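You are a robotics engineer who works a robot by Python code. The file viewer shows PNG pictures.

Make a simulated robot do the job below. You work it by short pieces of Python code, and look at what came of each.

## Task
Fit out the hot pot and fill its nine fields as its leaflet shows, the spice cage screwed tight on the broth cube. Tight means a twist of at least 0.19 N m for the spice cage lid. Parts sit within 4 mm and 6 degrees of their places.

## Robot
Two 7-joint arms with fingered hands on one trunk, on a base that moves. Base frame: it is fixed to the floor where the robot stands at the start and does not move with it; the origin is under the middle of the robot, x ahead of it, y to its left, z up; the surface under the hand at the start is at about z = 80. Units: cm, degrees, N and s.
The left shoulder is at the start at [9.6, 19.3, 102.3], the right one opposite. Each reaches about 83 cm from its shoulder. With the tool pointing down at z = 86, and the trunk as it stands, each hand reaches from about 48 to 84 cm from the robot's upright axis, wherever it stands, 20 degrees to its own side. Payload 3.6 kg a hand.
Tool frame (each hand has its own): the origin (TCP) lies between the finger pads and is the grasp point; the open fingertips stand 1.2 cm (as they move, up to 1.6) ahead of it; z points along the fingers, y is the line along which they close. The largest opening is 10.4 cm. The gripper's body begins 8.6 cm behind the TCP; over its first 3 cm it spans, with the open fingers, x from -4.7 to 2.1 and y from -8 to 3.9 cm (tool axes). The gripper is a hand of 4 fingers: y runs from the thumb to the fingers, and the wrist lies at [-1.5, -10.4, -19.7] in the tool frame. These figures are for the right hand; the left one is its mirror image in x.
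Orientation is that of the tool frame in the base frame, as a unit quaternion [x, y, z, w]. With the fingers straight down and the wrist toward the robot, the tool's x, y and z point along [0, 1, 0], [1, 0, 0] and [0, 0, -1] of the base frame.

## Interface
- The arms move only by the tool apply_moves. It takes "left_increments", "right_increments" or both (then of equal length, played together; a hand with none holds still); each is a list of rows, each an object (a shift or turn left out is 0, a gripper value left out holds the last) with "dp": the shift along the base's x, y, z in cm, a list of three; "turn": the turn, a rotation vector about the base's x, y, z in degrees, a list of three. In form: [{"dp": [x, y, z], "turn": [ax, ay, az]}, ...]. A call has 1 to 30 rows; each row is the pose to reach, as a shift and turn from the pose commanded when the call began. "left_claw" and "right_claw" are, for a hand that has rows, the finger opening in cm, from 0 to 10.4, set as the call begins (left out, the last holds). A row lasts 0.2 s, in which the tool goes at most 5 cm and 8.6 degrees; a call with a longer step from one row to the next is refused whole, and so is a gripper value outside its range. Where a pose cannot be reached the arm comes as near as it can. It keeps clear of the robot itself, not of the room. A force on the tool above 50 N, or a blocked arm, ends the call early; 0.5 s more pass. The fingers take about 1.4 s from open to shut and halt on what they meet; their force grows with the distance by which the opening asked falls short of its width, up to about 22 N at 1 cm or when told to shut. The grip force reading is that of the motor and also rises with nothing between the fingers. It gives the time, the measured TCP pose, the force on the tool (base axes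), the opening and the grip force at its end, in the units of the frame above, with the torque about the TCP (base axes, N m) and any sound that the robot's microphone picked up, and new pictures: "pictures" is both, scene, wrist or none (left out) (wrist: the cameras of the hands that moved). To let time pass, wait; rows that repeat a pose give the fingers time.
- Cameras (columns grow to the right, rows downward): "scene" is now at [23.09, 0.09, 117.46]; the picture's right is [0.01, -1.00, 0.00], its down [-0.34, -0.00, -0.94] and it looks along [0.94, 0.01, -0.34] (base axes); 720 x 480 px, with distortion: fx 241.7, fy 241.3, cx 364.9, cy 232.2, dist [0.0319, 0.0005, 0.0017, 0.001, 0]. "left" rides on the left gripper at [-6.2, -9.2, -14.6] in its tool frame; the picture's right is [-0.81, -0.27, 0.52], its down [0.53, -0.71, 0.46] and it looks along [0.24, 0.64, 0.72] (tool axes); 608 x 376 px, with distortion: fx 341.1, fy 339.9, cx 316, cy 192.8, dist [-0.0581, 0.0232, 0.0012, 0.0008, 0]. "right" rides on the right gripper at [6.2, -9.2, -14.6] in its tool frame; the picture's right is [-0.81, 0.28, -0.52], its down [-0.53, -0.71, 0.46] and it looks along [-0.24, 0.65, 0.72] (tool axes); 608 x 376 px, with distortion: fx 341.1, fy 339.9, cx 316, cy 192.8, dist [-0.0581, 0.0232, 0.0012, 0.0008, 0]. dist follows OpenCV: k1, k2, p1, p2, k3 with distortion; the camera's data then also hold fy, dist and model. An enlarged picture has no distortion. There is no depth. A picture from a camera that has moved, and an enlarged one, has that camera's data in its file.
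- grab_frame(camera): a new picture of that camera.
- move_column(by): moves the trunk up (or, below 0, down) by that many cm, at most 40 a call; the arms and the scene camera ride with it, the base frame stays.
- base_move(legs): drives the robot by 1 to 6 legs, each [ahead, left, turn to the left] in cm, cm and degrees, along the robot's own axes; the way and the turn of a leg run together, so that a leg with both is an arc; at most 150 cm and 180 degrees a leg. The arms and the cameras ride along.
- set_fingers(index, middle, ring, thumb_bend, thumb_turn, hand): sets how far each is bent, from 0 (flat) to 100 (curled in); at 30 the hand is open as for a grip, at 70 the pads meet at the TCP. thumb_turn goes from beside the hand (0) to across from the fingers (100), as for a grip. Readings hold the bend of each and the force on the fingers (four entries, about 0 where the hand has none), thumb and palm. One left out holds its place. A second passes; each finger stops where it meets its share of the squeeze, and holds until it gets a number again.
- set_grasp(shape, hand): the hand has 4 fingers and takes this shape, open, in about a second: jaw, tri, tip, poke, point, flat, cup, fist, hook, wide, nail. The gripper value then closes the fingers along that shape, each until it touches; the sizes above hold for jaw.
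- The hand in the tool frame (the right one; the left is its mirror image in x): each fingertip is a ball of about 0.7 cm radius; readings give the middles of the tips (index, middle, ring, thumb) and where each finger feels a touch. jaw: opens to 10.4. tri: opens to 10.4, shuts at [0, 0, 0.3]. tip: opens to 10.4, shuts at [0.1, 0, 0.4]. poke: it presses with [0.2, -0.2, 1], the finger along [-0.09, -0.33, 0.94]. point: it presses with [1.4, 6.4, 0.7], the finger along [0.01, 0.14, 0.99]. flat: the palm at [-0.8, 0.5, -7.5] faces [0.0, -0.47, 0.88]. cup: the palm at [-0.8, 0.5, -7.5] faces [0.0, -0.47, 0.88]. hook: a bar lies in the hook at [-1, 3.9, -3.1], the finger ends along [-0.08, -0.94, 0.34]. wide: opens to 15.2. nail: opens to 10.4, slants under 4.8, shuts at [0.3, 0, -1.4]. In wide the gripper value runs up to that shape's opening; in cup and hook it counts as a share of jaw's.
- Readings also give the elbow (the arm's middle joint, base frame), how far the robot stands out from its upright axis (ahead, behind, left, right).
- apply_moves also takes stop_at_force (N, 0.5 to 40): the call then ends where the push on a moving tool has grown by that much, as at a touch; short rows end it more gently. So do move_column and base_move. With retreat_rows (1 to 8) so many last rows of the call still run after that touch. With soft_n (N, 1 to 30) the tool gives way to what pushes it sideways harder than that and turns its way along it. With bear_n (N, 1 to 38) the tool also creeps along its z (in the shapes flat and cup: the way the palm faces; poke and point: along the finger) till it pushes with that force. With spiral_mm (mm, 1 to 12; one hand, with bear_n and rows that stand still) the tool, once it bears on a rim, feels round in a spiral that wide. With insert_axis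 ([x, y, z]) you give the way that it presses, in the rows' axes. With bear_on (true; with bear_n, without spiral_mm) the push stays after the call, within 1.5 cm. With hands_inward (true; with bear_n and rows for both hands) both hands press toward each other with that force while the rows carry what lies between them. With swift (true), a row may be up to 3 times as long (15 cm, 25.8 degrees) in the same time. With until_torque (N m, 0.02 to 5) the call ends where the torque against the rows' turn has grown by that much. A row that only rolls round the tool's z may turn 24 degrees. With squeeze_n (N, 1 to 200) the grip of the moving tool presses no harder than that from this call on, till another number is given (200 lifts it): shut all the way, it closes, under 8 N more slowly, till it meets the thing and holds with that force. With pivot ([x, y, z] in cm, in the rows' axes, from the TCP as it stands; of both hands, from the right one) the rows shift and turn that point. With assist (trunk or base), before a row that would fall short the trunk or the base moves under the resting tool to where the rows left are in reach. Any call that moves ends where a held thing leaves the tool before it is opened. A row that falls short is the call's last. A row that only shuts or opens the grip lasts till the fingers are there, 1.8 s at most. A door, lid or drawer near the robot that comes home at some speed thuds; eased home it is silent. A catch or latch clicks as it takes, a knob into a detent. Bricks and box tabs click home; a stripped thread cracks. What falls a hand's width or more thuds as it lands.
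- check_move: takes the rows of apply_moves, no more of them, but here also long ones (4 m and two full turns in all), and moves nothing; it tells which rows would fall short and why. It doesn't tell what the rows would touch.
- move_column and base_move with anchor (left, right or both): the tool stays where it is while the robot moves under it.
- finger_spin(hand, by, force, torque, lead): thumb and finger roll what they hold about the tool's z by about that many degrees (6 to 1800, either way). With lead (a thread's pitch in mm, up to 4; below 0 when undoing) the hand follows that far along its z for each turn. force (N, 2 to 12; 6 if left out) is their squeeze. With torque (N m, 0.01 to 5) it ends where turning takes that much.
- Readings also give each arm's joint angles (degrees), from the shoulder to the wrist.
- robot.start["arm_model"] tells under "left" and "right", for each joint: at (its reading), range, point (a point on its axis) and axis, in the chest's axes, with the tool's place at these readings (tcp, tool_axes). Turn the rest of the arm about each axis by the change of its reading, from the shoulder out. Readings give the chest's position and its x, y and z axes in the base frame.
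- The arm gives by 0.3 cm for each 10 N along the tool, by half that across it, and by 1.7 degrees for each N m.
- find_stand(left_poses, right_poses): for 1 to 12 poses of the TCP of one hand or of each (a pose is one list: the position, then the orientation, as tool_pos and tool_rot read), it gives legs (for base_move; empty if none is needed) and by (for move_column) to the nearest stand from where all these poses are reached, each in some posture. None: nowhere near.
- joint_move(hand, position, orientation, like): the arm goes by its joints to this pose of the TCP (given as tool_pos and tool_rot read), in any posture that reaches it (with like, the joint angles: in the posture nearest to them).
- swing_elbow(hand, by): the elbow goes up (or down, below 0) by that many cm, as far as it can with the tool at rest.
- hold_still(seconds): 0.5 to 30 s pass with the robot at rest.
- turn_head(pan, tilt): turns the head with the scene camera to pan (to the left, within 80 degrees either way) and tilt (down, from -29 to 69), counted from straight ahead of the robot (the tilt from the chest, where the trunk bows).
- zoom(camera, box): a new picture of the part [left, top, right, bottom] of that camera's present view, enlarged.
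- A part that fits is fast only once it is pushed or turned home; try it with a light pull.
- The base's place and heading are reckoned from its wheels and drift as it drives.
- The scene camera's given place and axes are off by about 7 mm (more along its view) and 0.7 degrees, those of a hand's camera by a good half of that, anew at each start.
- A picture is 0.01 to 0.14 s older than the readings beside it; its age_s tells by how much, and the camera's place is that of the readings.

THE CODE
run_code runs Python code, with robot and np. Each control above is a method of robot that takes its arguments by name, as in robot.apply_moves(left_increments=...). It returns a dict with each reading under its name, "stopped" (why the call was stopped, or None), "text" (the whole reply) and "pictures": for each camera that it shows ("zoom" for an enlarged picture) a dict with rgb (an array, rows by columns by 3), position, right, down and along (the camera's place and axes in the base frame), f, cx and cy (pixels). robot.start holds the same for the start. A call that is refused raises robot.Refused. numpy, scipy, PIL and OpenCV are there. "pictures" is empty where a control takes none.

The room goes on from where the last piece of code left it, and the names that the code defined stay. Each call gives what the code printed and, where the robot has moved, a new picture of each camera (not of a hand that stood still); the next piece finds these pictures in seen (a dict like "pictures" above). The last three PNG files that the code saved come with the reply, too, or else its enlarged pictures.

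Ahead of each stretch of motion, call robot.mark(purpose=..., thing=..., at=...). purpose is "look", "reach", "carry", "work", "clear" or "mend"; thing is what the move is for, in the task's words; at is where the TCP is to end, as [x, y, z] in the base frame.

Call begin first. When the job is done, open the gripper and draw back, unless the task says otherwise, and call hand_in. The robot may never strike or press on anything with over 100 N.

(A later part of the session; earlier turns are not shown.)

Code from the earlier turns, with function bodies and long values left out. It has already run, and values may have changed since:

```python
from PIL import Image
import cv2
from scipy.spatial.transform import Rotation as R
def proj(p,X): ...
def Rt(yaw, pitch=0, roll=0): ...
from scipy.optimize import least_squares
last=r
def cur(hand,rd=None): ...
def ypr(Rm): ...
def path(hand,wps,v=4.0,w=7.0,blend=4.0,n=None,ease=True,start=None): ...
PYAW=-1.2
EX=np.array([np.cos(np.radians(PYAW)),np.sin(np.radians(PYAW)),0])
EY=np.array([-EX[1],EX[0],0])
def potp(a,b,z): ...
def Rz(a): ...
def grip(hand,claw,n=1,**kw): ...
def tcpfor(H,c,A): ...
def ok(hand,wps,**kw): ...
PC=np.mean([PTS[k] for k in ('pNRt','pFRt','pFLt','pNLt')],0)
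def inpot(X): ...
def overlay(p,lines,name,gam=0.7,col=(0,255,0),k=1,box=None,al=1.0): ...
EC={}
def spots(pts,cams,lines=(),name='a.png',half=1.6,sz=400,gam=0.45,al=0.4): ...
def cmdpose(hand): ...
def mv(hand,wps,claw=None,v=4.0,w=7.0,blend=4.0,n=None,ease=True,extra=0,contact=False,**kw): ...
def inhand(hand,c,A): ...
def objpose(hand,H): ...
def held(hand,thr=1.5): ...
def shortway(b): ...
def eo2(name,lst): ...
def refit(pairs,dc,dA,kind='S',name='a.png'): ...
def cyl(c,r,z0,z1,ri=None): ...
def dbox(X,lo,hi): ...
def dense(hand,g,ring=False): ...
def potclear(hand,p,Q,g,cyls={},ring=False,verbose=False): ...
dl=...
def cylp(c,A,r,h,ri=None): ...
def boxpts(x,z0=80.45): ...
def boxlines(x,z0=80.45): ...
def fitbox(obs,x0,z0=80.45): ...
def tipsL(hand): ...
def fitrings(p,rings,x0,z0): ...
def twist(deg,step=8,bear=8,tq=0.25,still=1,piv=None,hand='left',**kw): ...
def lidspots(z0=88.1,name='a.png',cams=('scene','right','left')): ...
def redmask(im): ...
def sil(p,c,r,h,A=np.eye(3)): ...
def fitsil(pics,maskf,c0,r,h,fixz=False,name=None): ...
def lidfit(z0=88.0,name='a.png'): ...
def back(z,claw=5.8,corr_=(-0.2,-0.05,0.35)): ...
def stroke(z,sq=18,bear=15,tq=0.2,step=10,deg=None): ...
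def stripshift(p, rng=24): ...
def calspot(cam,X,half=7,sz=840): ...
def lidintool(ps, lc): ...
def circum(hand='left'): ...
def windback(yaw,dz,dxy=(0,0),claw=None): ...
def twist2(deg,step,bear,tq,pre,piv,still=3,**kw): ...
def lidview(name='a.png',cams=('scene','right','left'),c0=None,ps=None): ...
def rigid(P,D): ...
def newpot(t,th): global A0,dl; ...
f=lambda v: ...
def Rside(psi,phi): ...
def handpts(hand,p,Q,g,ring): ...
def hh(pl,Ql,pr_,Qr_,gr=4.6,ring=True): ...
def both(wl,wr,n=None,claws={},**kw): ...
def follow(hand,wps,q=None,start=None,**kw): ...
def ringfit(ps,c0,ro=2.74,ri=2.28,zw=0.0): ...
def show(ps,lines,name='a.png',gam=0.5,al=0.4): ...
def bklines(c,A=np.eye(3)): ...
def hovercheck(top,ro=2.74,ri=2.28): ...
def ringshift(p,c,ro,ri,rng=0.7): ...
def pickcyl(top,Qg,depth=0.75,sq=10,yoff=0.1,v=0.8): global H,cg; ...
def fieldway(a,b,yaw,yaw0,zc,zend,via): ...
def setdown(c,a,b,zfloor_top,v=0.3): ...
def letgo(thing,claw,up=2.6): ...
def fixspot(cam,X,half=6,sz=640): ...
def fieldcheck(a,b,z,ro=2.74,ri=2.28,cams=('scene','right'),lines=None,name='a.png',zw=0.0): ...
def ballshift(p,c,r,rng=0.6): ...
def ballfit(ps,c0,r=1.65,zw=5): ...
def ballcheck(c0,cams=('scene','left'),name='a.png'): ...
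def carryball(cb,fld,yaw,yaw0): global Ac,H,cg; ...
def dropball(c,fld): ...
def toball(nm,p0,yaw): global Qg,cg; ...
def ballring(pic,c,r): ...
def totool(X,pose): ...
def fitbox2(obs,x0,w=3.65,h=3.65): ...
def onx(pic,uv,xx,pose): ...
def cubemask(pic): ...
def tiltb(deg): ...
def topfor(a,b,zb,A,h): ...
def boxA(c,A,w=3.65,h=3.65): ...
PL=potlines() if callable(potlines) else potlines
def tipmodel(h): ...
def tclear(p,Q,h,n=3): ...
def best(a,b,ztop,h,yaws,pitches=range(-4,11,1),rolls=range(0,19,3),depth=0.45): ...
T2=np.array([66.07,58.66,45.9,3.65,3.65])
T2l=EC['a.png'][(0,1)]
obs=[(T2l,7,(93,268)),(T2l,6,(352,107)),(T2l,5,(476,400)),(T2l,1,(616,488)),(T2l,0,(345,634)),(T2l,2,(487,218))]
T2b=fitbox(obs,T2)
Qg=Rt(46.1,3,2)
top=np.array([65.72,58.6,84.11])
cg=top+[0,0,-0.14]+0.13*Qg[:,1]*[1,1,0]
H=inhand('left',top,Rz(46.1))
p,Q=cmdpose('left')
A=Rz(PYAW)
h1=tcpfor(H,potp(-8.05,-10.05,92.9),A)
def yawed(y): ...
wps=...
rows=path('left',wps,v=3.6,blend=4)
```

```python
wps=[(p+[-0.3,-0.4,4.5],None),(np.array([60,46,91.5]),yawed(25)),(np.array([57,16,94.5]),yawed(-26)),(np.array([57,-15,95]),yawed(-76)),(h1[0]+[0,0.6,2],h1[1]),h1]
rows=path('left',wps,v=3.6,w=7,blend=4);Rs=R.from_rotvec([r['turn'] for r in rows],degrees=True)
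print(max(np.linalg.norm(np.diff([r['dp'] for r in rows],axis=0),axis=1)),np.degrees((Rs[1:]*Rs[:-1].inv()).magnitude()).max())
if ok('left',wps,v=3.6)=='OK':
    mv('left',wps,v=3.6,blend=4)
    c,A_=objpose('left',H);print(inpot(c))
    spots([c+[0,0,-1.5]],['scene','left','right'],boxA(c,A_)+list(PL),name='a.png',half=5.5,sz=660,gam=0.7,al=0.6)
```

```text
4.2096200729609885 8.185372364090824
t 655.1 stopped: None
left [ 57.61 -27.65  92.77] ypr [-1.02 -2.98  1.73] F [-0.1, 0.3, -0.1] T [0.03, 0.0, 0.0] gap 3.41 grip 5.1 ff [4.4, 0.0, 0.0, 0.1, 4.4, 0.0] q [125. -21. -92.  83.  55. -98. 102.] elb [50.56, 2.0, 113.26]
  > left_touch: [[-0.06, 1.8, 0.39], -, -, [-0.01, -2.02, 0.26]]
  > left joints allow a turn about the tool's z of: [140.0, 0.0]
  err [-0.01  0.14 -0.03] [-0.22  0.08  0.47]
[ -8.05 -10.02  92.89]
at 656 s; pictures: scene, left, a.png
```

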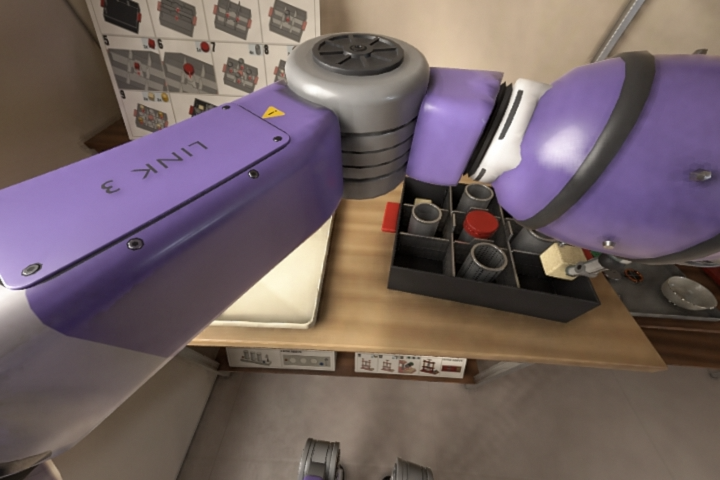

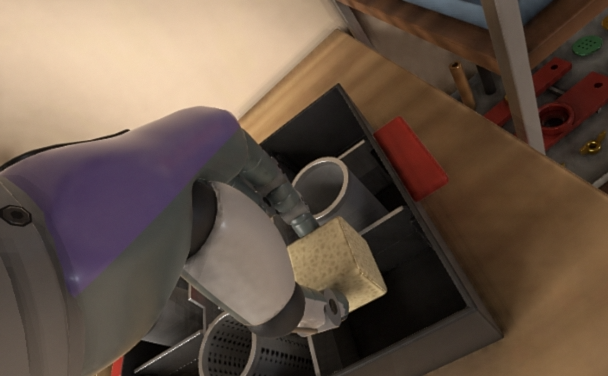

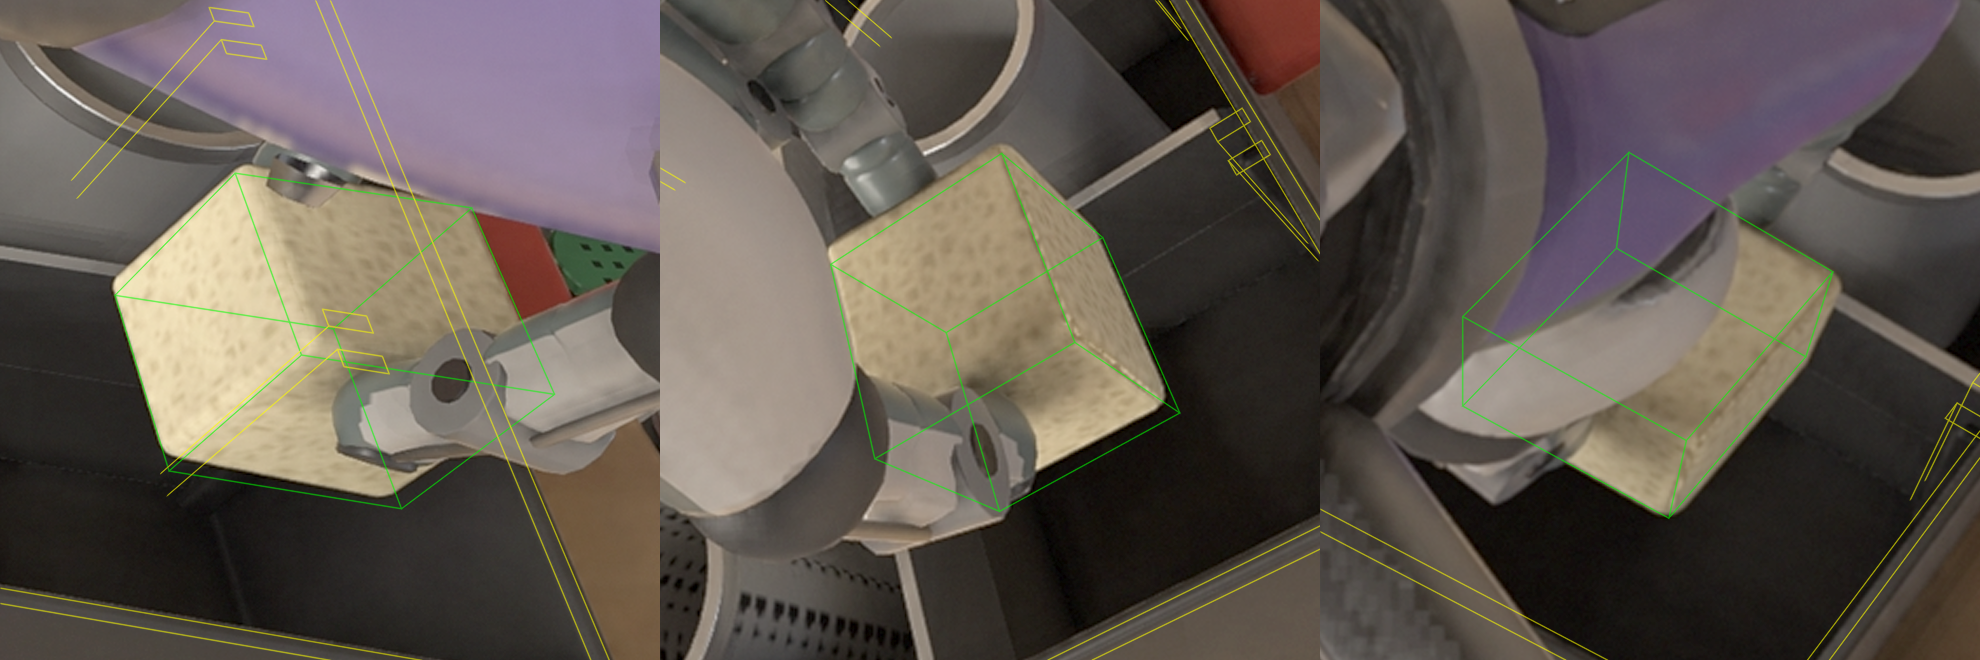

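```python
H=(H[0],H[1]@Rz(90))   # relabel the cube's axes
A=Rz(PYAW)
h1=tcpfor(H,potp(-8.05,-10.05,92.2),A);print(ypr(h1[1]))
p,Q=cmdpose('left')
wps=[(p,Rz(-45)@Q),h1]
print(ok('left',wps+[tcpfor(H,potp(-8.05,-10.05,84.2),A)]))
if ok('left',wps)=='OK' and abs(ypr(h1[1])[0]+91)<3:
    robot.mark(purpose='mend',thing='tofu cube',at=list(h1[0]))
    mv('left',wps,v=3.6,w=7.5,blend=0)
    c,A_=objpose('left',H);print(inpot(c))
    spots([c+[0,0,-1.5]],['scene','left','right'],boxA(c,A_)+list(PL),name='a.png',half=5.5,sz=660,gam=0.7,al=0.6)
```

```text
[-91.5   -3.06   1.95]
OK
t 661.2 stopped: None
left [ 57.54 -28.06  92.09] ypr [-91.32  -3.53   1.76] F [0.1, 0.3, -1.5] T [0.0, -0.02, -0.01] gap 3.14 grip 5.4 ff [4.7, 0.0, 0.1, 0.0, 4.5, 0.0] q [118.  -2. -87.  84.  88. -53.  -7.] elb [53.8, 12.24, 109.63]
  > left_touch: [[-0.11, 1.75, 0.45], -, -, [-0.03, -1.96, 0.33]]
  > left joints allow a turn about the tool's z of: [50.0, -90.0]
  err [ 0.1  -0.12 -0.01] [-0.47  0.2   0.18]
[ -8.03 -10.07  92.2 ]
at 662 s; pictures: scene, left, a.png
```

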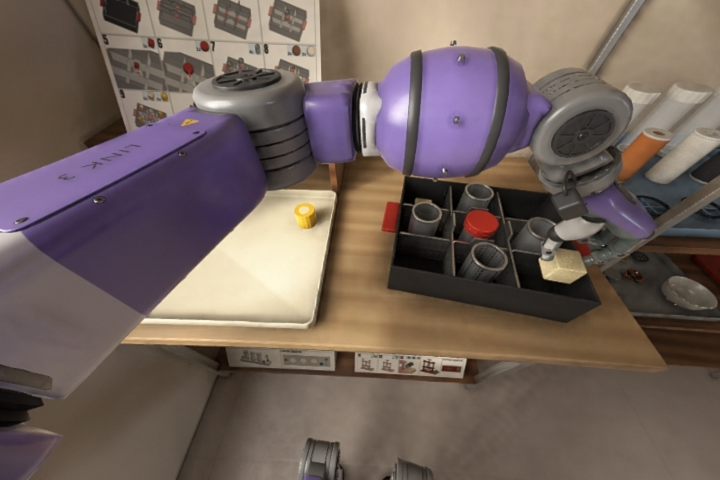

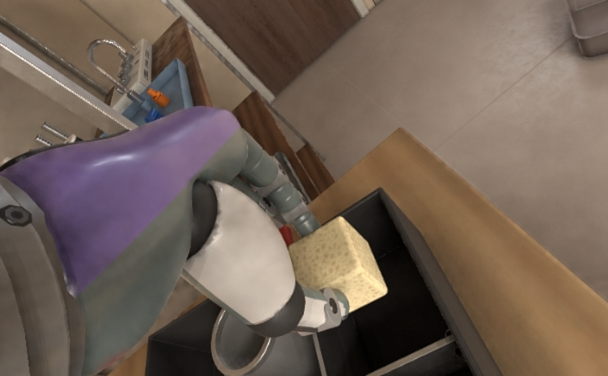

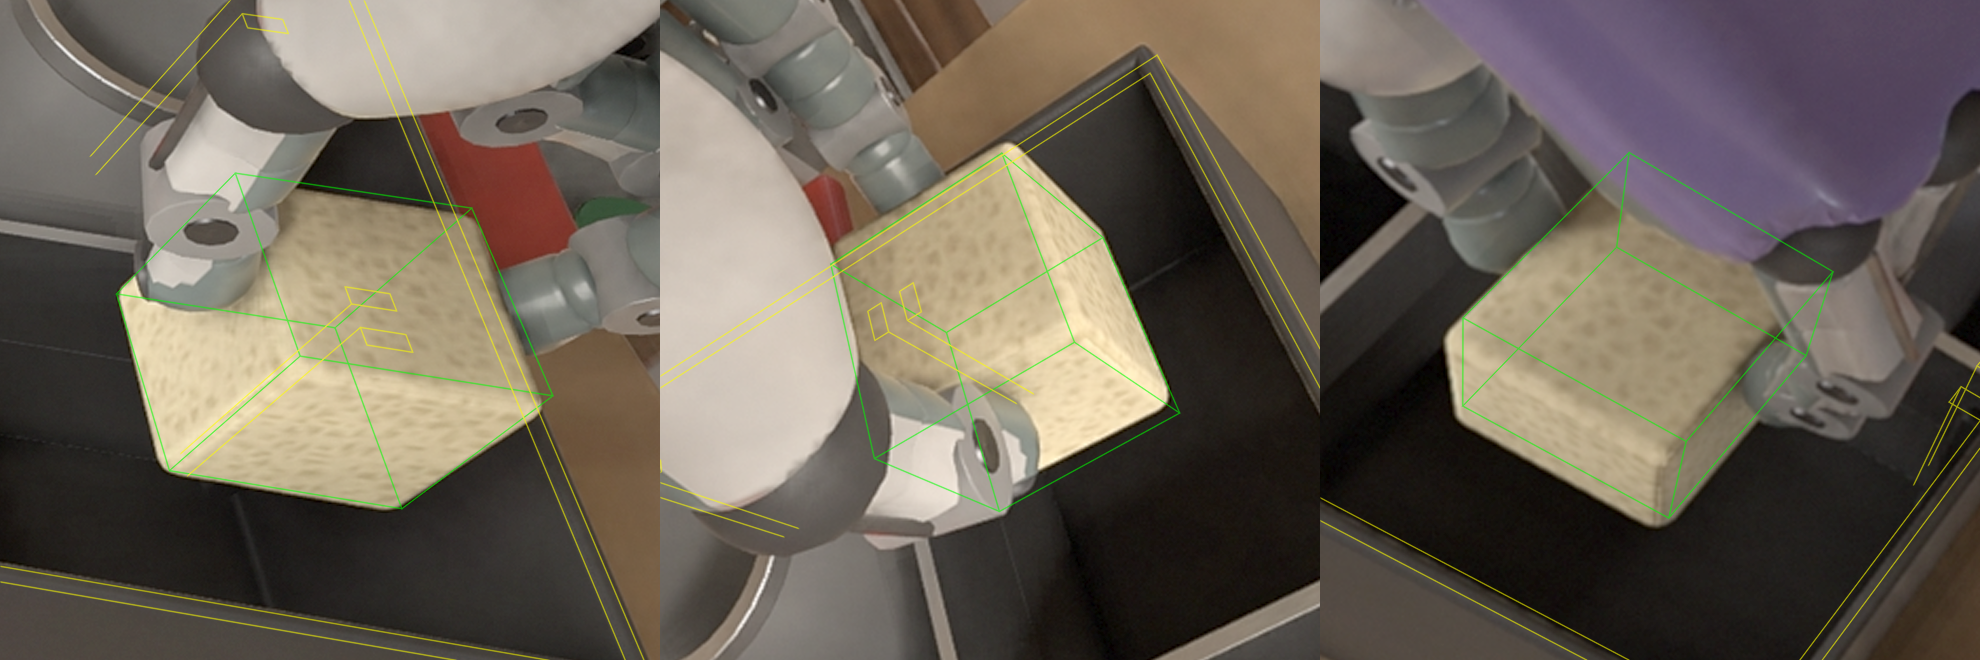

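```python
DL=dl() if callable(dl) else dl
S_,L_,R_=[EC['a.png'][(0,j)] for j in range(3)]
V0=np.vstack([boxA(c,A_)[0][:4],boxA(c,A_)[1][:4]])
def nearestcorner(pic,uv): return int(np.argmin(np.linalg.norm(proj(pic,V0)-uv,axis=1)))
obs=[(S_,(168,470),(161,472)),(S_,(118,294),(115,296)),(S_,(401,508),(394,513)),(S_,(553,396),(545,405)),(S_,(472,208),(468,214)),
     (R_,(143,319),(123,331)),(R_,(143,405),(135,418)),(R_,(349,517),(341,531)),(R_,(366,441),(348,455))]
def fitcube(obs,c,A_,zw=0):
    ks=[nearestcorner(p_,m) for p_,m,_ in obs]
    def f(x):
        V=(V0-c)@R.from_rotvec(x[3:]).as_matrix().T+c+x[:3]
        return np.r_[np.concatenate([(proj(p_,V[k])[0]-uv)/60 for (p_,_,uv),k in zip(obs,ks)]),zw*x[2]]
    s=least_squares(f,np.zeros(6));V=(V0-c)@R.from_rotvec(s.x[3:]).as_matrix().T+c+s.x[:3]
    print('top',inpot(V[4:].mean(0)),'bottom',inpot(V[:4].mean(0)),'rot',np.degrees(s.x[3:]),'res',np.abs(s.fun).max());return s.x
fitcube(obs,c,A_);fitcube(obs[:5],c,A_,5);fitcube(obs[5:],c,A_,5)
spots([potp(-8.05,-10.05,88)],['scene','right'],list(DL)+list(PL),name='b.png',half=8,sz=900,gam=0.5,al=0.5)
```

```text
top [-8.26 -9.96 92.13] bottom [ -8.12 -10.03  88.49] rot [-1.13 -2.22  0.12] res 0.14490433871631392
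top [-8.18 -9.95 92.2 ] bottom [-8.12 -9.98 88.55] rot [-0.41 -0.92 -0.83] res 0.03491724495971008
top [ -8.34 -10.02  92.2 ] bottom [ -8.26 -10.14  88.55] rot [-1.75 -1.21 -0.58] res 0.016218106851795255
at 665 s; pictures: b.png
```

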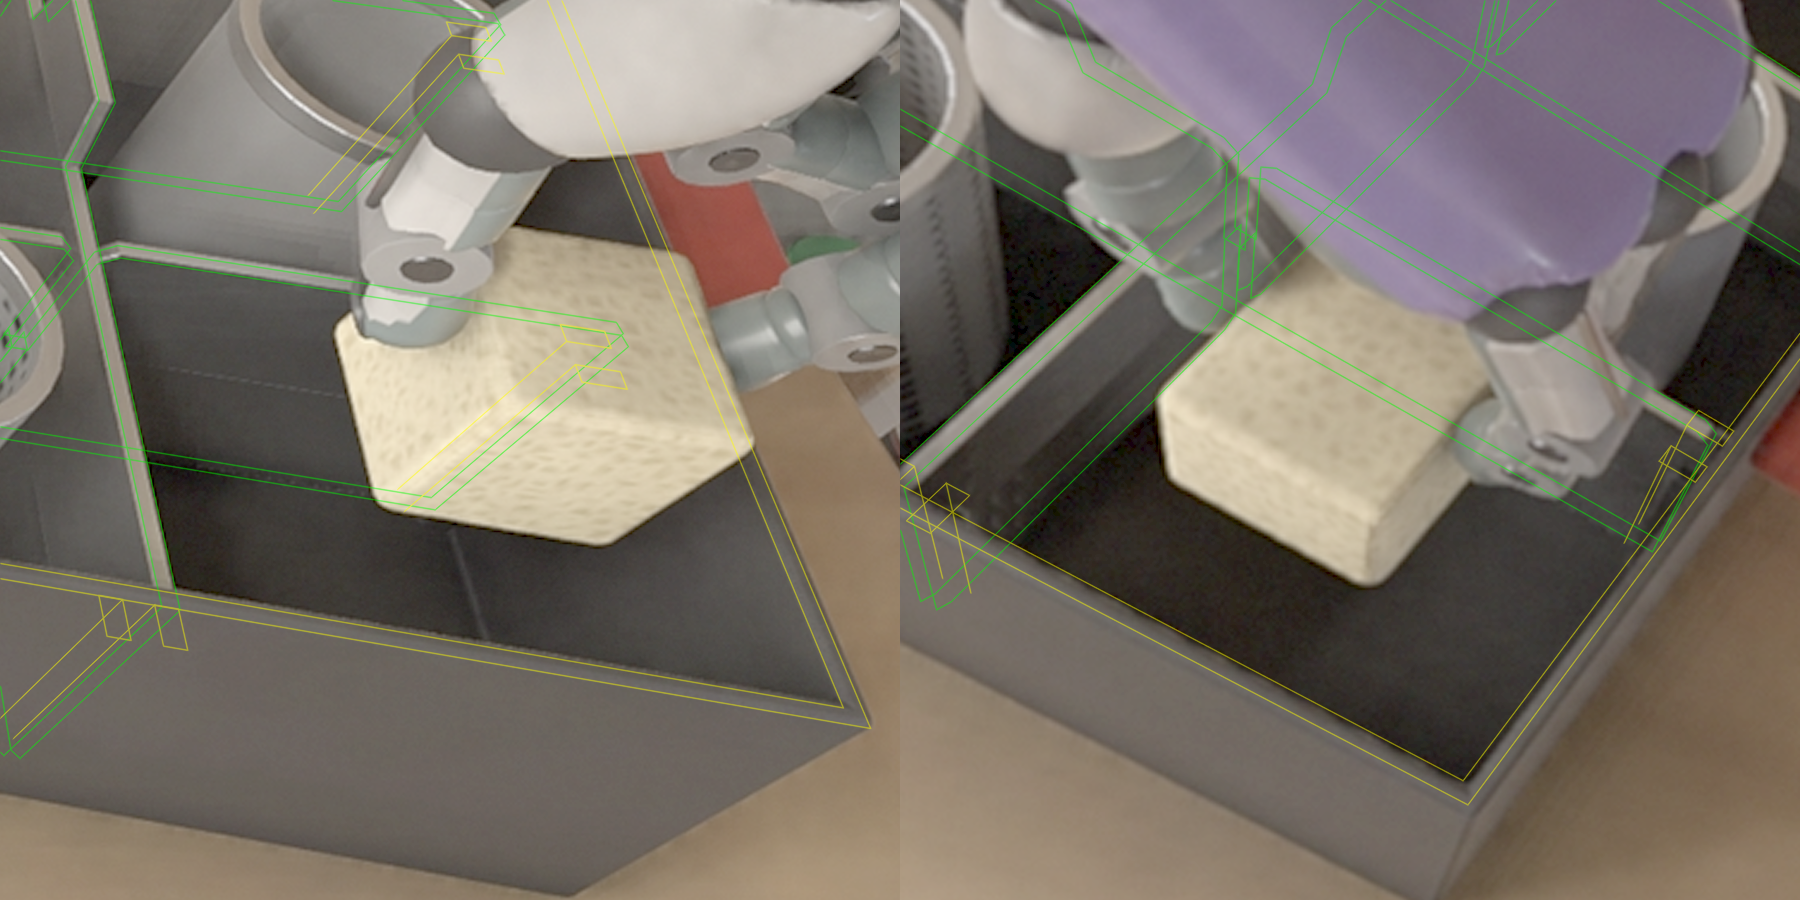

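```python
robot.mark(purpose='carry',thing='tofu cube',at=list(tcpfor(H,potp(-8.05,-10.05,84.27),A)[0]))
H=(H[0]+cur('left')[1].T@(-0.09*EX+0.06*EY),H[1])
mv('left',[tcpfor(H,potp(-8.05,-10.05,85.9),A)],v=1.5)
c,A_=objpose('left',H);print(inpot(c))
spots([c+[0,0,0.5]],['scene','right'],boxA(c,A_)+list(DL)+list(PL),name='a.png',half=7,sz=900,gam=0.5,al=0.5)
```

```text
t 666.3 stopped: None
left [ 57.6  -27.97  85.72] ypr [-91.2   -3.54   1.76] F [-0.3, -0.4, -0.1] T [-0.01, -0.02, -0.01] gap 3.4 grip 5.3 ff [4.3, 0.1, 0.1, 0.1, 4.3, 0.1] q [112.  -2. -91.  83.  84. -47.  -8.] elb [53.51, 12.06, 106.29]
  > left_touch: [[-0.01, 1.78, 0.38], -, -, [-0.02, -1.94, 0.3]]
  > left joints allow a turn about the tool's z of: [50.0, -100.0]
  err [ 0.07  0.03 -0.08] [-0.47  0.2   0.29]
[ -8.04 -10.04  85.88]
at 667 s; pictures: scene, left, a.png
```

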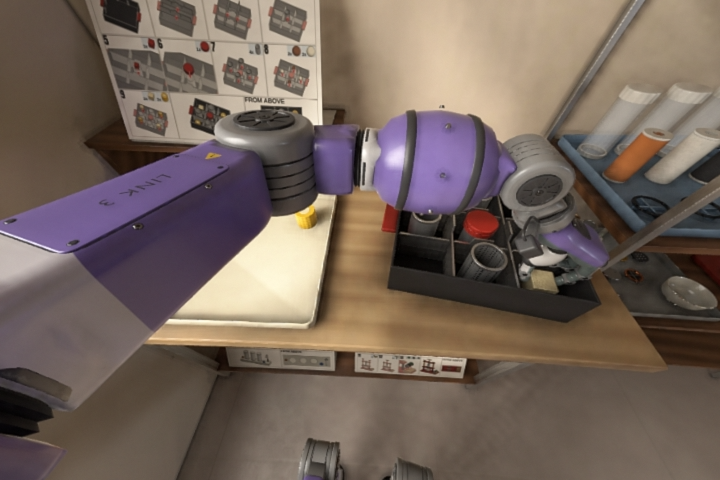

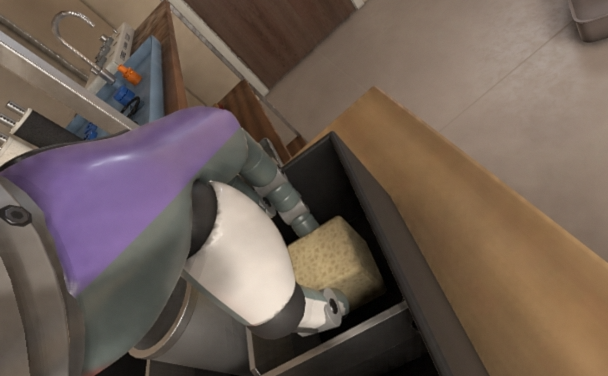

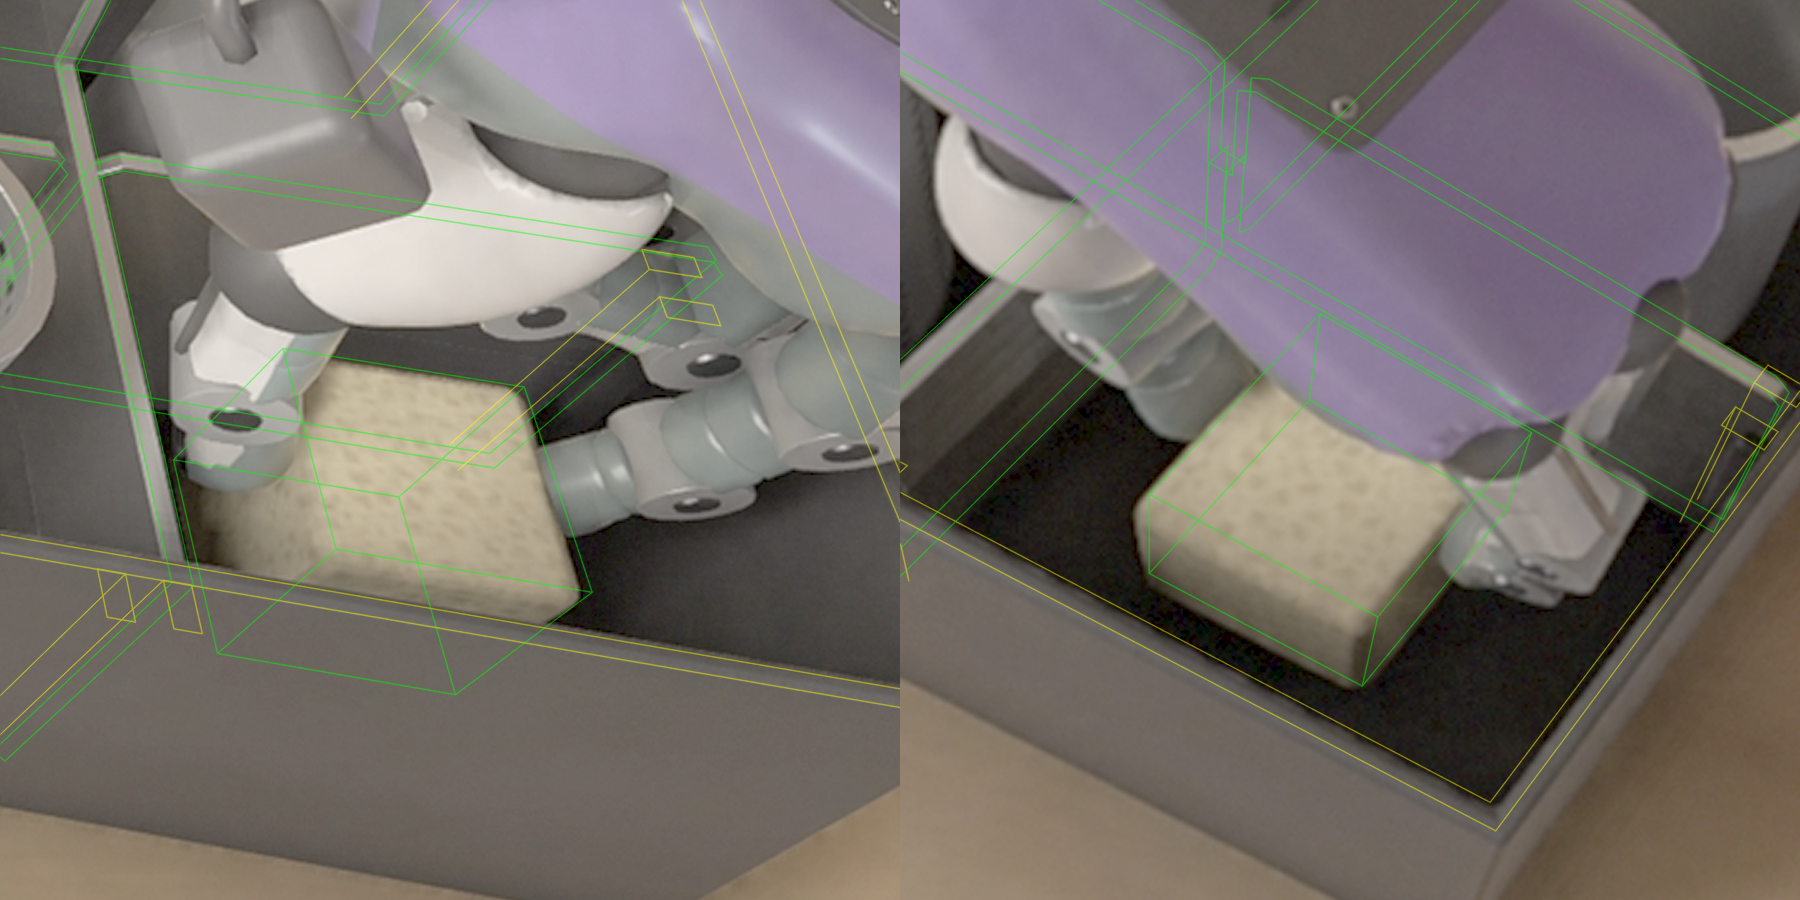

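```python
mv('left',[tcpfor(H,potp(-8.02,-10.07,84.05),A)],v=0.3,stop_at_force=2.0,contact=True)
cz=(cur('left')[0]+cur('left')[1]@H[0])[2];print('top z',cz,last['left_finger forces'])
if cz<84.55:
    p0=cmdpose('left')[0]
    robot.mark(purpose='clear',thing='tofu cube',at=list(p0+[0,0,7.5]))
    grip('left',3.95,1);print(last['left_fingertips'])
    if max(last['left_finger forces'])<0.6:
        mv('left',[(p0+[0,0,7.5],None)],v=1.5)
c=potp(-8.05,-10.05,84.27)
spots([c+[0,0,0.5]],['scene','left','right'],boxA(c,Rz(PYAW))+list(DL)+list(PL),name='a.png',half=6.5,sz=660,gam=0.45,al=0.5)
```

```text
t 671.3 stopped: stopped in row 9 (left hand): the force on the tool changed by as much as was asked; the commanded pose now lies on the row's line, as far along as the tool got
left [ 57.6  -28.05  84.14] ypr [-91.54  -3.07   1.88] F [0.4, -0.7, 1.6] T [-0.01, -0.04, 0.05] gap 3.34 grip 5.5 ff [4.5, 0.0, 0.1, 0.0, 4.4, 0.0] q [110.  -3. -92.  81.  83. -47.  -9.] elb [53.13, 11.6, 105.38]
  > left_touch: [[-0.01, 1.81, 0.43], -, -, [0.03, -1.96, 0.25]]
  > left joints allow a turn about the tool's z of: [50.0, -100.0]
  > stopped in row 9 (left hand): the force on the tool changed by as much as was asked; the commanded pose now lies on the row's line, as far along as the tool got
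  err [ 0.04 -0.03  0.19] [-0.01  0.07 -0.04]
top z 84.24275404261014 [4.5, 0.0, 0.1, 0.0, 4.4, 0.0]
t 672.7 stopped: None
left [ 57.6  -28.04  84.13] ypr [-91.54  -3.07   1.88] F [-0.1, -0.7, 0.6] T [0.0, 0.03, 0.0] gap 3.88 grip 0.0 ff [0.0, 0.1, 0.0, 0.1, 0.0, 0.0] q [110.  -3. -92.  81.  83. -47.  -9.] elb [53.13, 11.6, 105.38]
  > left_mean force: [-0.15, -0.14, 0.46]
  > right_mean force: [-0.07, -0.11, 0.06]
  > left joints allow a turn about the tool's z of: [50.0, -100.0]
[[-0.01, 2.72, 0.35], [0.84, -0.25, -4.99], [2.47, -0.68, -5.74], [0.08, -2.74, 0.35]]
t 674.5 stopped: None
left [ 57.45 -27.94  91.68] ypr [-91.54  -3.07   1.88] F [0.0, -0.7, -0.7] T [-0.02, 0.0, -0.02] gap 3.93 grip 0.3 ff [0.0, 0.0, 0.0, 0.0, 0.0, 0.0] q [117.  -2. -86.  84.  87. -54.  -7.] elb [53.62, 12.22, 109.18]
  > left joints allow a turn about the tool's z of: [50.0, -100.0]
  err [-0.15  0.11  0.04] [0. 0. 0.]
at 675 s; pictures: scene, left, a.png
```

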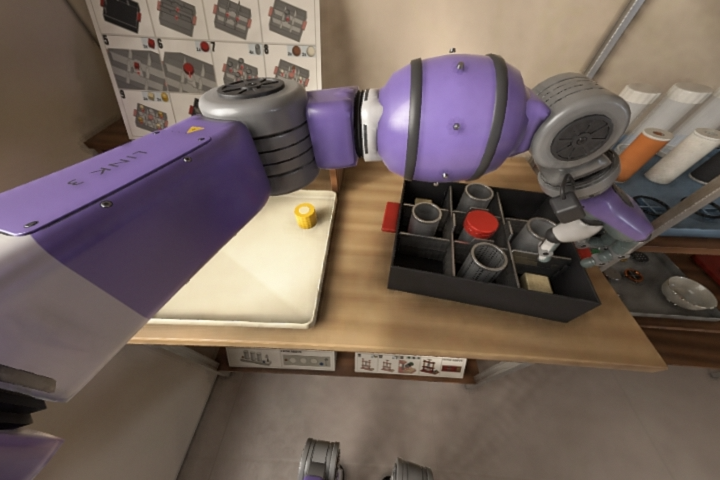

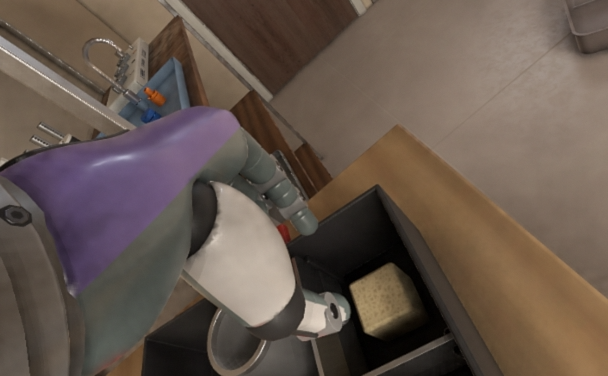

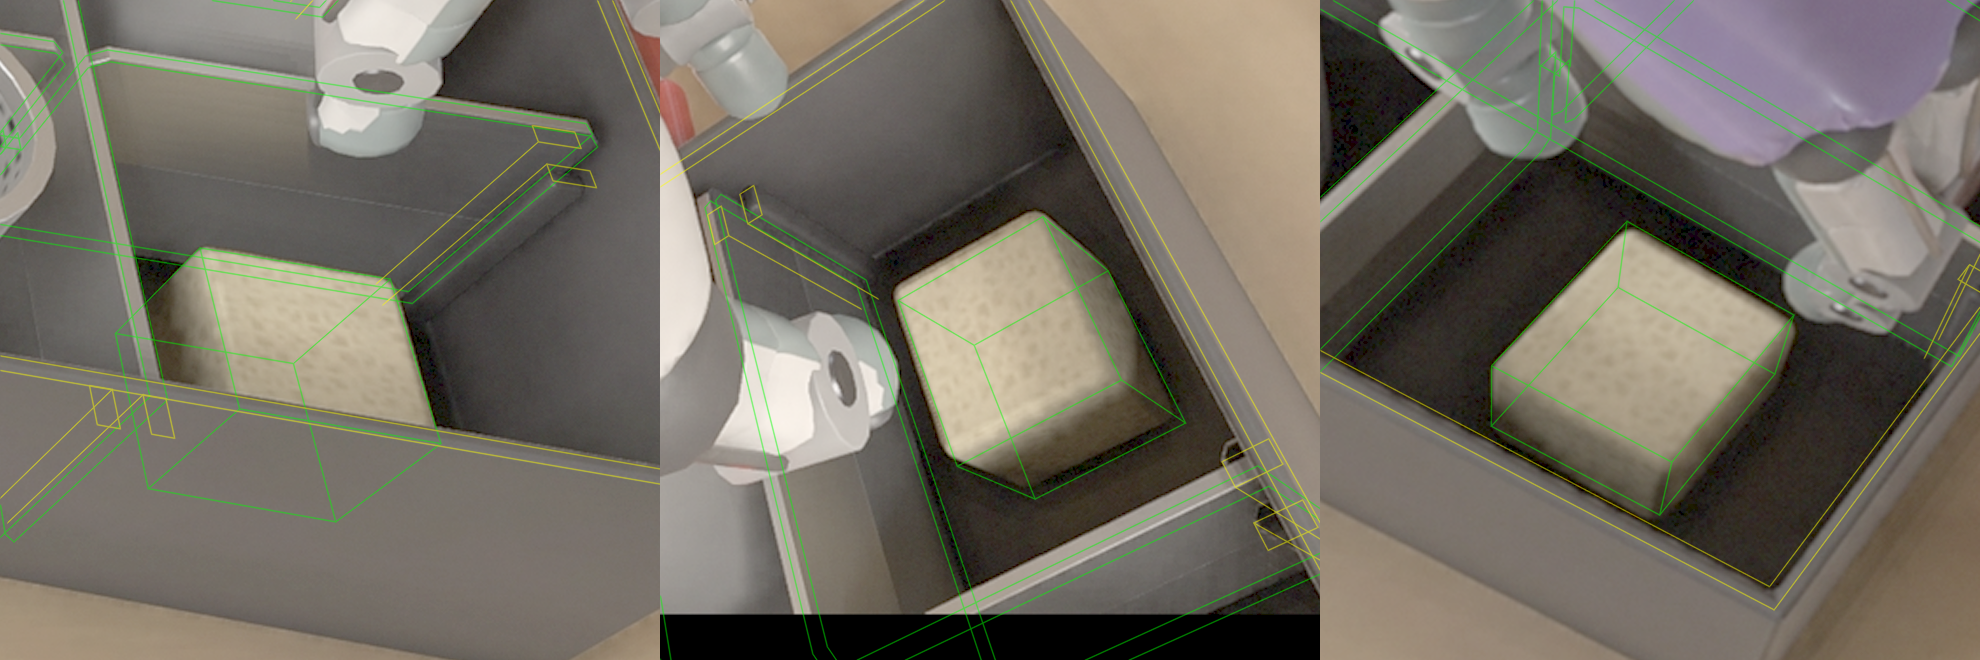

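```python
def tclear(p,Q,h,n=3):
    S=tipmodel(h);X=p+S[:,:3]@Q.T;Y=np.c_[(X-PC)@EX,(X-PC)@EY,X[:,2]];r={}
    a0,b0=np.sign(inpot(p)[:2])
    for k,(ax,lim,sg,zt) in dict(wa=(0,11.95*a0,a0,88.1),wb=(1,14.95*b0,b0,88.1),L=(0,4.15*a0,-a0,87.25),S=(1,5.15*b0,-b0,87.25)).items():
        dr=(lim-Y[:,ax])*sg;dz=Y[:,2]-zt;d=np.where((dr>0)&(dz>0),np.hypot(dr,dz),np.maximum(dr,dz))-S[:,3];r[k]=(float(d.min()),int(d.argmin()))
    return sorted((round(v[0],2),k,v[1]) for k,v in r.items())[:n]
import itertools
def cornpose(a,b,yaw,pi,ro,tp=0,tr=0,r=2.25,hh=4.03):
    Qg=Rt(yaw+PYAW,pi,ro);Q=Rt(yaw+PYAW,pi+tp,ro+tr);T=Q@Qg.T
    lift=r*np.sin(np.arccos(T[2,2]));dep=0.45+2.8*abs(np.sin(np.radians(pi)))
    return potp(a,b,80.62+lift)+T@np.array([0,0,hh-dep])-Q@np.array([0,-.15,.42]),Q
for tl in (0,2,4):
    o=[]
    for yaw,pi,ro,tp,tr in itertools.product((-54,-58,-62,-66),(0,2,4,6,8,10),(4,7,10,13,16),{0,tl},{0,tl}):
        cl=tclear(*cornpose(8.05,-10.05,yaw,pi,ro,tp,tr),3.1);o.append((cl[0][0],yaw,pi,ro,tp,tr,cl))
    for x in sorted(o)[::-1][:3]: print(tl,x[1:])
```

```text
code231:11: RuntimeWarning: invalid value encountered in arccos
  lift=r*np.sin(np.arccos(T[2,2]));dep=0.45+2.8*abs(np.sin(np.radians(pi)))
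0 (-66, 10, 16, 0, 0, [(nan, 'wa', 0), (nan, 'wb', 0), (nan, 'L', 0)])
0 (-66, 10, 13, 0, 0, [(-0.1, 'wb', 66), (-0.04, 'L', 306), (0.08, 'S', 306)])
0 (-66, 10, 10, 0, 0, [(nan, 'wa', 0), (nan, 'wb', 0), (nan, 'L', 0)])
2 (-66, 10, 16, 0, 0, [(nan, 'wa', 0), (nan, 'wb', 0), (nan, 'L', 0)])
2 (-66, 10, 10, 0, 0, [(nan, 'wa', 0), (nan, 'wb', 0), (nan, 'L', 0)])
2 (-66, 10, 7, 0, 0, [(nan, 'wa', 0), (nan, 'wb', 0), (nan, 'L', 0)])
4 (-66, 10, 16, 0, 0, [(nan, 'wa', 0), (nan, 'wb', 0), (nan, 'L', 0)])
4 (-66, 10, 10, 0, 0, [(nan, 'wa', 0), (nan, 'wb', 0), (nan, 'L', 0)])
4 (-66, 10, 7, 0, 0, [(nan, 'wa', 0), (nan, 'wb', 0), (nan, 'L', 0)])
at 675 s; pictures: none, as the robot has not moved
```

```python
def cornpose(a,b,yaw,pi,ro,tp=0,tr=0,r=2.25,hh=4.03):
    Qg=Rt(yaw+PYAW,pi,ro);Q=Rt(yaw+PYAW,pi+tp,ro+tr);T=Q@Qg.T
    lift=r*np.hypot(T[0,2],T[1,2]);dep=0.45+2.8*abs(np.sin(np.radians(pi)))
    return potp(a,b,80.62+lift)+T@np.array([0,0,hh-dep])-Q@np.array([0,-.15,.42]),Q
for tl in (0,2,4):
    o=[]
    for yaw,pi,ro,tp,tr in itertools.product((-54,-58,-62,-66),(0,2,4,6,8,10),(4,7,10,13,16),{0,tl},{0,tl}):
        cl=tclear(*cornpose(8.05,-10.05,yaw,pi,ro,tp,tr),3.1);o.append((cl[0][0],yaw,pi,ro,tp,tr,cl))
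    for x in sorted(o)[::-1][:4]: print(tl,x[1:])
print('tofu2 check',tclear(potp(-8.05,-10.05,84.14)+[0.04,-0.15,0],Rt(-91.5,3.07,1.9),2.73))
```

```text
0 (-62, 10, 10, 0, 0, [(-0.02, 'L', 306), (0.02, 'wb', 66), (0.16, 'wa', 214)])
0 (-66, 10, 10, 0, 0, [(-0.02, 'wb', 66), (0.03, 'S', 306), (0.18, 'L', 306)])
0 (-58, 8, 10, 0, 0, [(-0.04, 'wb', 66), (0.0, 'L', 305), (0.07, 'wa', 215)])
0 (-58, 10, 7, 0, 0, [(-0.05, 'wa', 214), (-0.0, 'L', 306), (0.2, 'wb', 66)])
2 (-62, 8, 10, 2, 0, [(0.09, 'L', 306), (0.13, 'wb', 66), (0.15, 'S', 292)])
2 (-62, 8, 7, 2, 2, [(0.09, 'L', 305), (0.13, 'wb', 67), (0.18, 'S', 292)])
2 (-62, 8, 4, 2, 2, [(0.07, 'wa', 215), (0.11, 'S', 305), (0.22, 'wb', 67)])
2 (-62, 8, 7, 2, 0, [(0.04, 'wa', 215), (0.08, 'S', 305), (0.24, 'wb', 67)])
4 (-58, 4, 7, 4, 0, [(0.12, 'wa', 215), (0.14, 'L', 304), (0.18, 'S', 292)])
4 (-58, 2, 7, 4, 0, [(0.11, 'wa', 216), (0.2, 'wb', 67), (0.22, 'S', 292)])
4 (-58, 2, 10, 4, 0, [(0.09, 'wb', 66), (0.11, 'L', 303), (0.28, 'S', 292)])
4 (-62, 4, 4, 4, 4, [(0.09, 'wb', 67), (0.15, 'L', 304), (0.16, 'S', 292)])
tofu2 check [(-0.01, 'wb', 66), (0.13, 'S', 304), (0.24, 'L', 216)]
at 675 s; pictures: none, as the robot has not moved
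```

```python
p,Q=cmdpose('left')
C1=np.array([67.34,17.88,84.48]);YC=-55
Qg=Rt(YC,4,8)
w=[(p+[0,3,1.6],None),(np.array([60,-4,93.]),Rt(-72,4,5)),(C1+[-1.5,-3,5.5],Qg),(C1+[0,0,3.3],Qg)]
print(ok('left',w+[(C1,None)]))
robot.mark(purpose='reach',thing='corn',at=list(C1+[0,0,-0.2]))
mv('left',w,claw=6.2,v=3.8,blend=4)
spots([C1+[0,0,-1.5]],['scene','left'],cyl(C1,2.25,80.45,84.48),name='a.png',half=4,sz=700,gam=0.8,al=0.6)
```

```text
OK
t 680.8 stopped: None
left [67.23 17.96 87.8 ] ypr [-55.12  -4.     8.13] F [-0.3, 0.2, 0.0] T [0.02, -0.02, 0.01] gap 6.26 grip 0.0 ff [0.0, 0.0, 0.1, 0.0, 0.0, 0.0] q [111.  69. -86. 112.  86. -44. -16.] elb [36.5, 44.14, 109.14]
  > left joints allow a turn about the tool's z of: [170.0, -160.0]
  err [-0.11  0.08  0.02] [ 0.07 -0.11 -0.11]
at 681 s; pictures: scene, left, a.png
```

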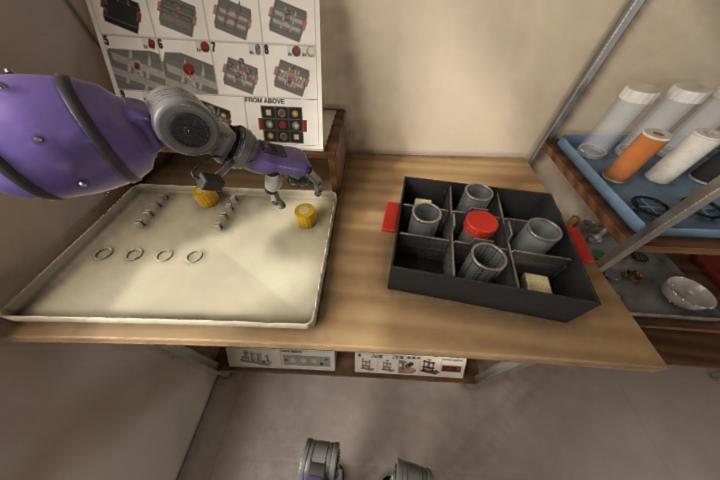

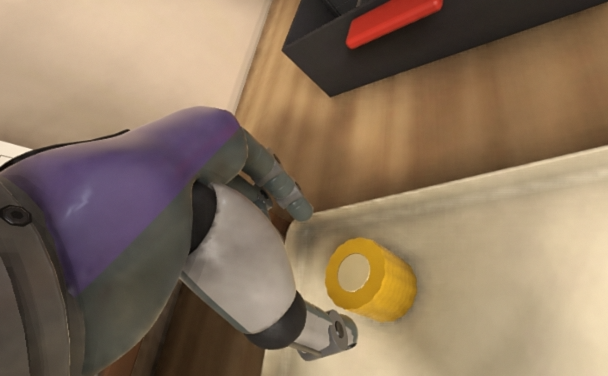

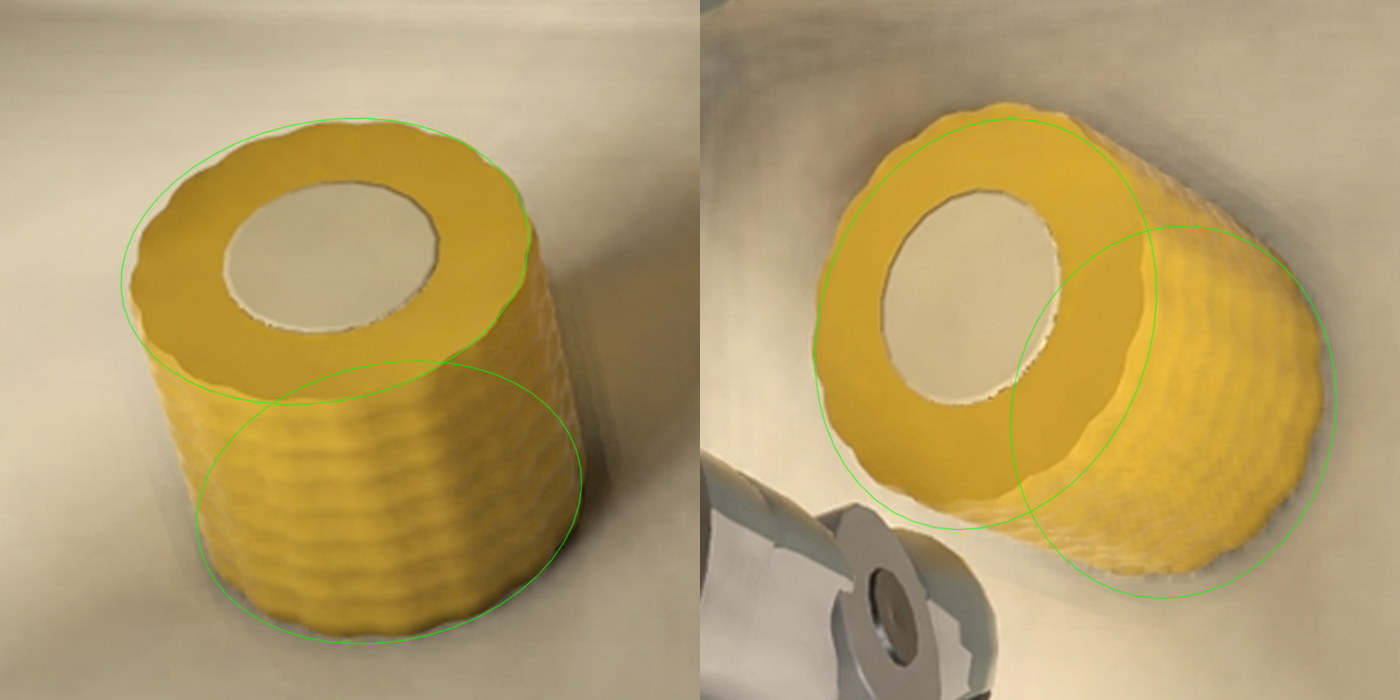

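```python
def cornmask(im):
    im=cv2.GaussianBlur(im.astype(np.float32),(0,0),1.5);return (im[...,2]<0.5*im[...,0])&(im[...,1]>0.62*im[...,0])&(im[...,0]>25)
Cs,Cl=EC['a.png'][(0,0)],EC['a.png'][(0,1)]
b0=C1-[0,0,4.03]
cs=fitsil([Cs],cornmask,b0,2.21,4.03,fixz=True,name='a.png');cl_=fitsil([Cl],cornmask,b0,2.21,4.03,fixz=True,name='b.png');cl2=fitsil([Cl],cornmask,b0,2.21,4.03)
print(cs,cl_,cl2,cmdpose('left')[0]-cur('left')[0])
```

```text
[67.41 17.85 80.45] [67.5  17.68 80.45] [67.32 17.71 80.76] [ 0.07 -0.05 -0.01]
at 681 s; pictures: a.png, b.png
```

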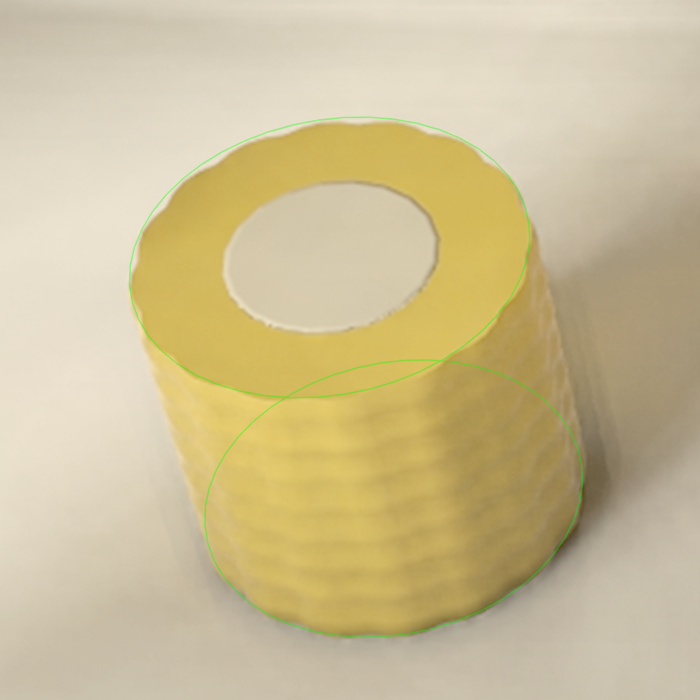

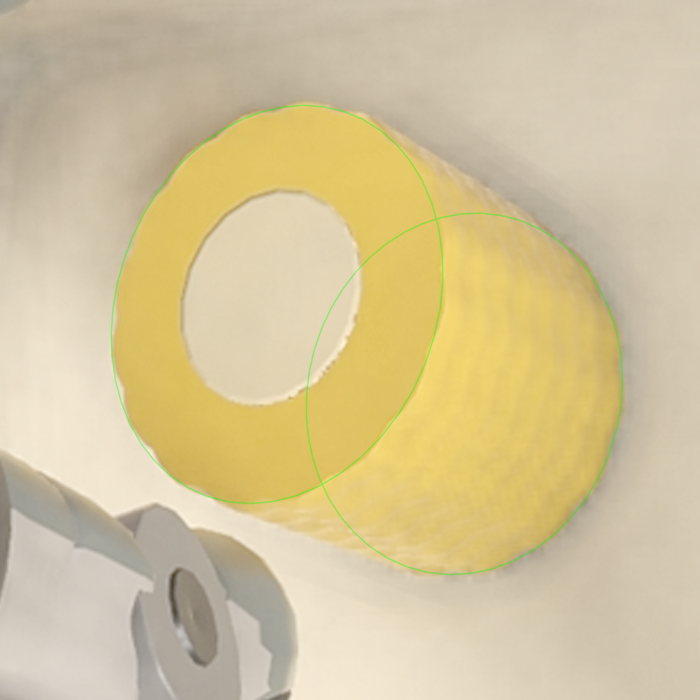

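```python
top=np.array([67.39,17.70,84.48])
cg=top+[0,0,-0.72]-Qg@np.array([0,-.15,.40])
mv('left',[(cg+[0,0,1.6],Qg),(cg,Qg)],claw=5.8,v=1.0,blend=0.5)
grip('left',0,2,squeeze_n=5)
if not held('left',3): grip('left',0,1)
print(last['left_fingertips'])
H=inhand('left',top,np.eye(3));print(H[0])
spots([C1+[0,0,-1]],['scene','left'],cyl(cs,2.21,80.45,84.48),name='a.png',half=4,sz=700,gam=0.8,al=0.6)
```

```text
t 684.8 stopped: None
left [67.54 17.43 84.3 ] ypr [-55.27  -3.91   8.27] F [0.9, 0.4, 0.5] T [0.04, -0.04, -0.04] gap 5.8 grip 0.1 ff [0.0, 0.0, 0.0, 0.0, 0.0, 0.0] q [109.  67. -90. 110.  83. -39. -15.] elb [37.13, 43.95, 108.76]
  > left joints allow a turn about the tool's z of: [170.0, -160.0]
  err [ 0.13 -0.14  0.13] [ 0.23 -0.17 -0.25]
t 686.4 stopped: None
left [67.54 17.44 84.33] ypr [-55.27  -3.91   8.27] F [0.1, 0.0, 0.3] T [-0.01, 0.0, 0.01] gap 4.07 grip 4.6 ff [4.9, 0.1, 0.1, 0.0, 4.8, 0.1] q [109.  67. -90. 110.  83. -39. -15.] elb [37.13, 43.95, 108.76]
  > left_mean force: [-0.13, 0.18, 0.0]
  > left_touch: [[-0.11, 2.01, 0.3], -, -, [-0.1, -2.32, 0.27]]
  > right_mean force: [-0.02, -0.04, -0.05]
  > left joints allow a turn about the tool's z of: [170.0, -160.0]
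[[-0.03, 2.53, 0.3], [0.87, -0.3, -5.1], [2.47, -0.71, -5.89], [-0.05, -2.92, 0.26]]
[ 0.09 -0.15 -0.28]
at 687 s; pictures: scene, left, a.png
```

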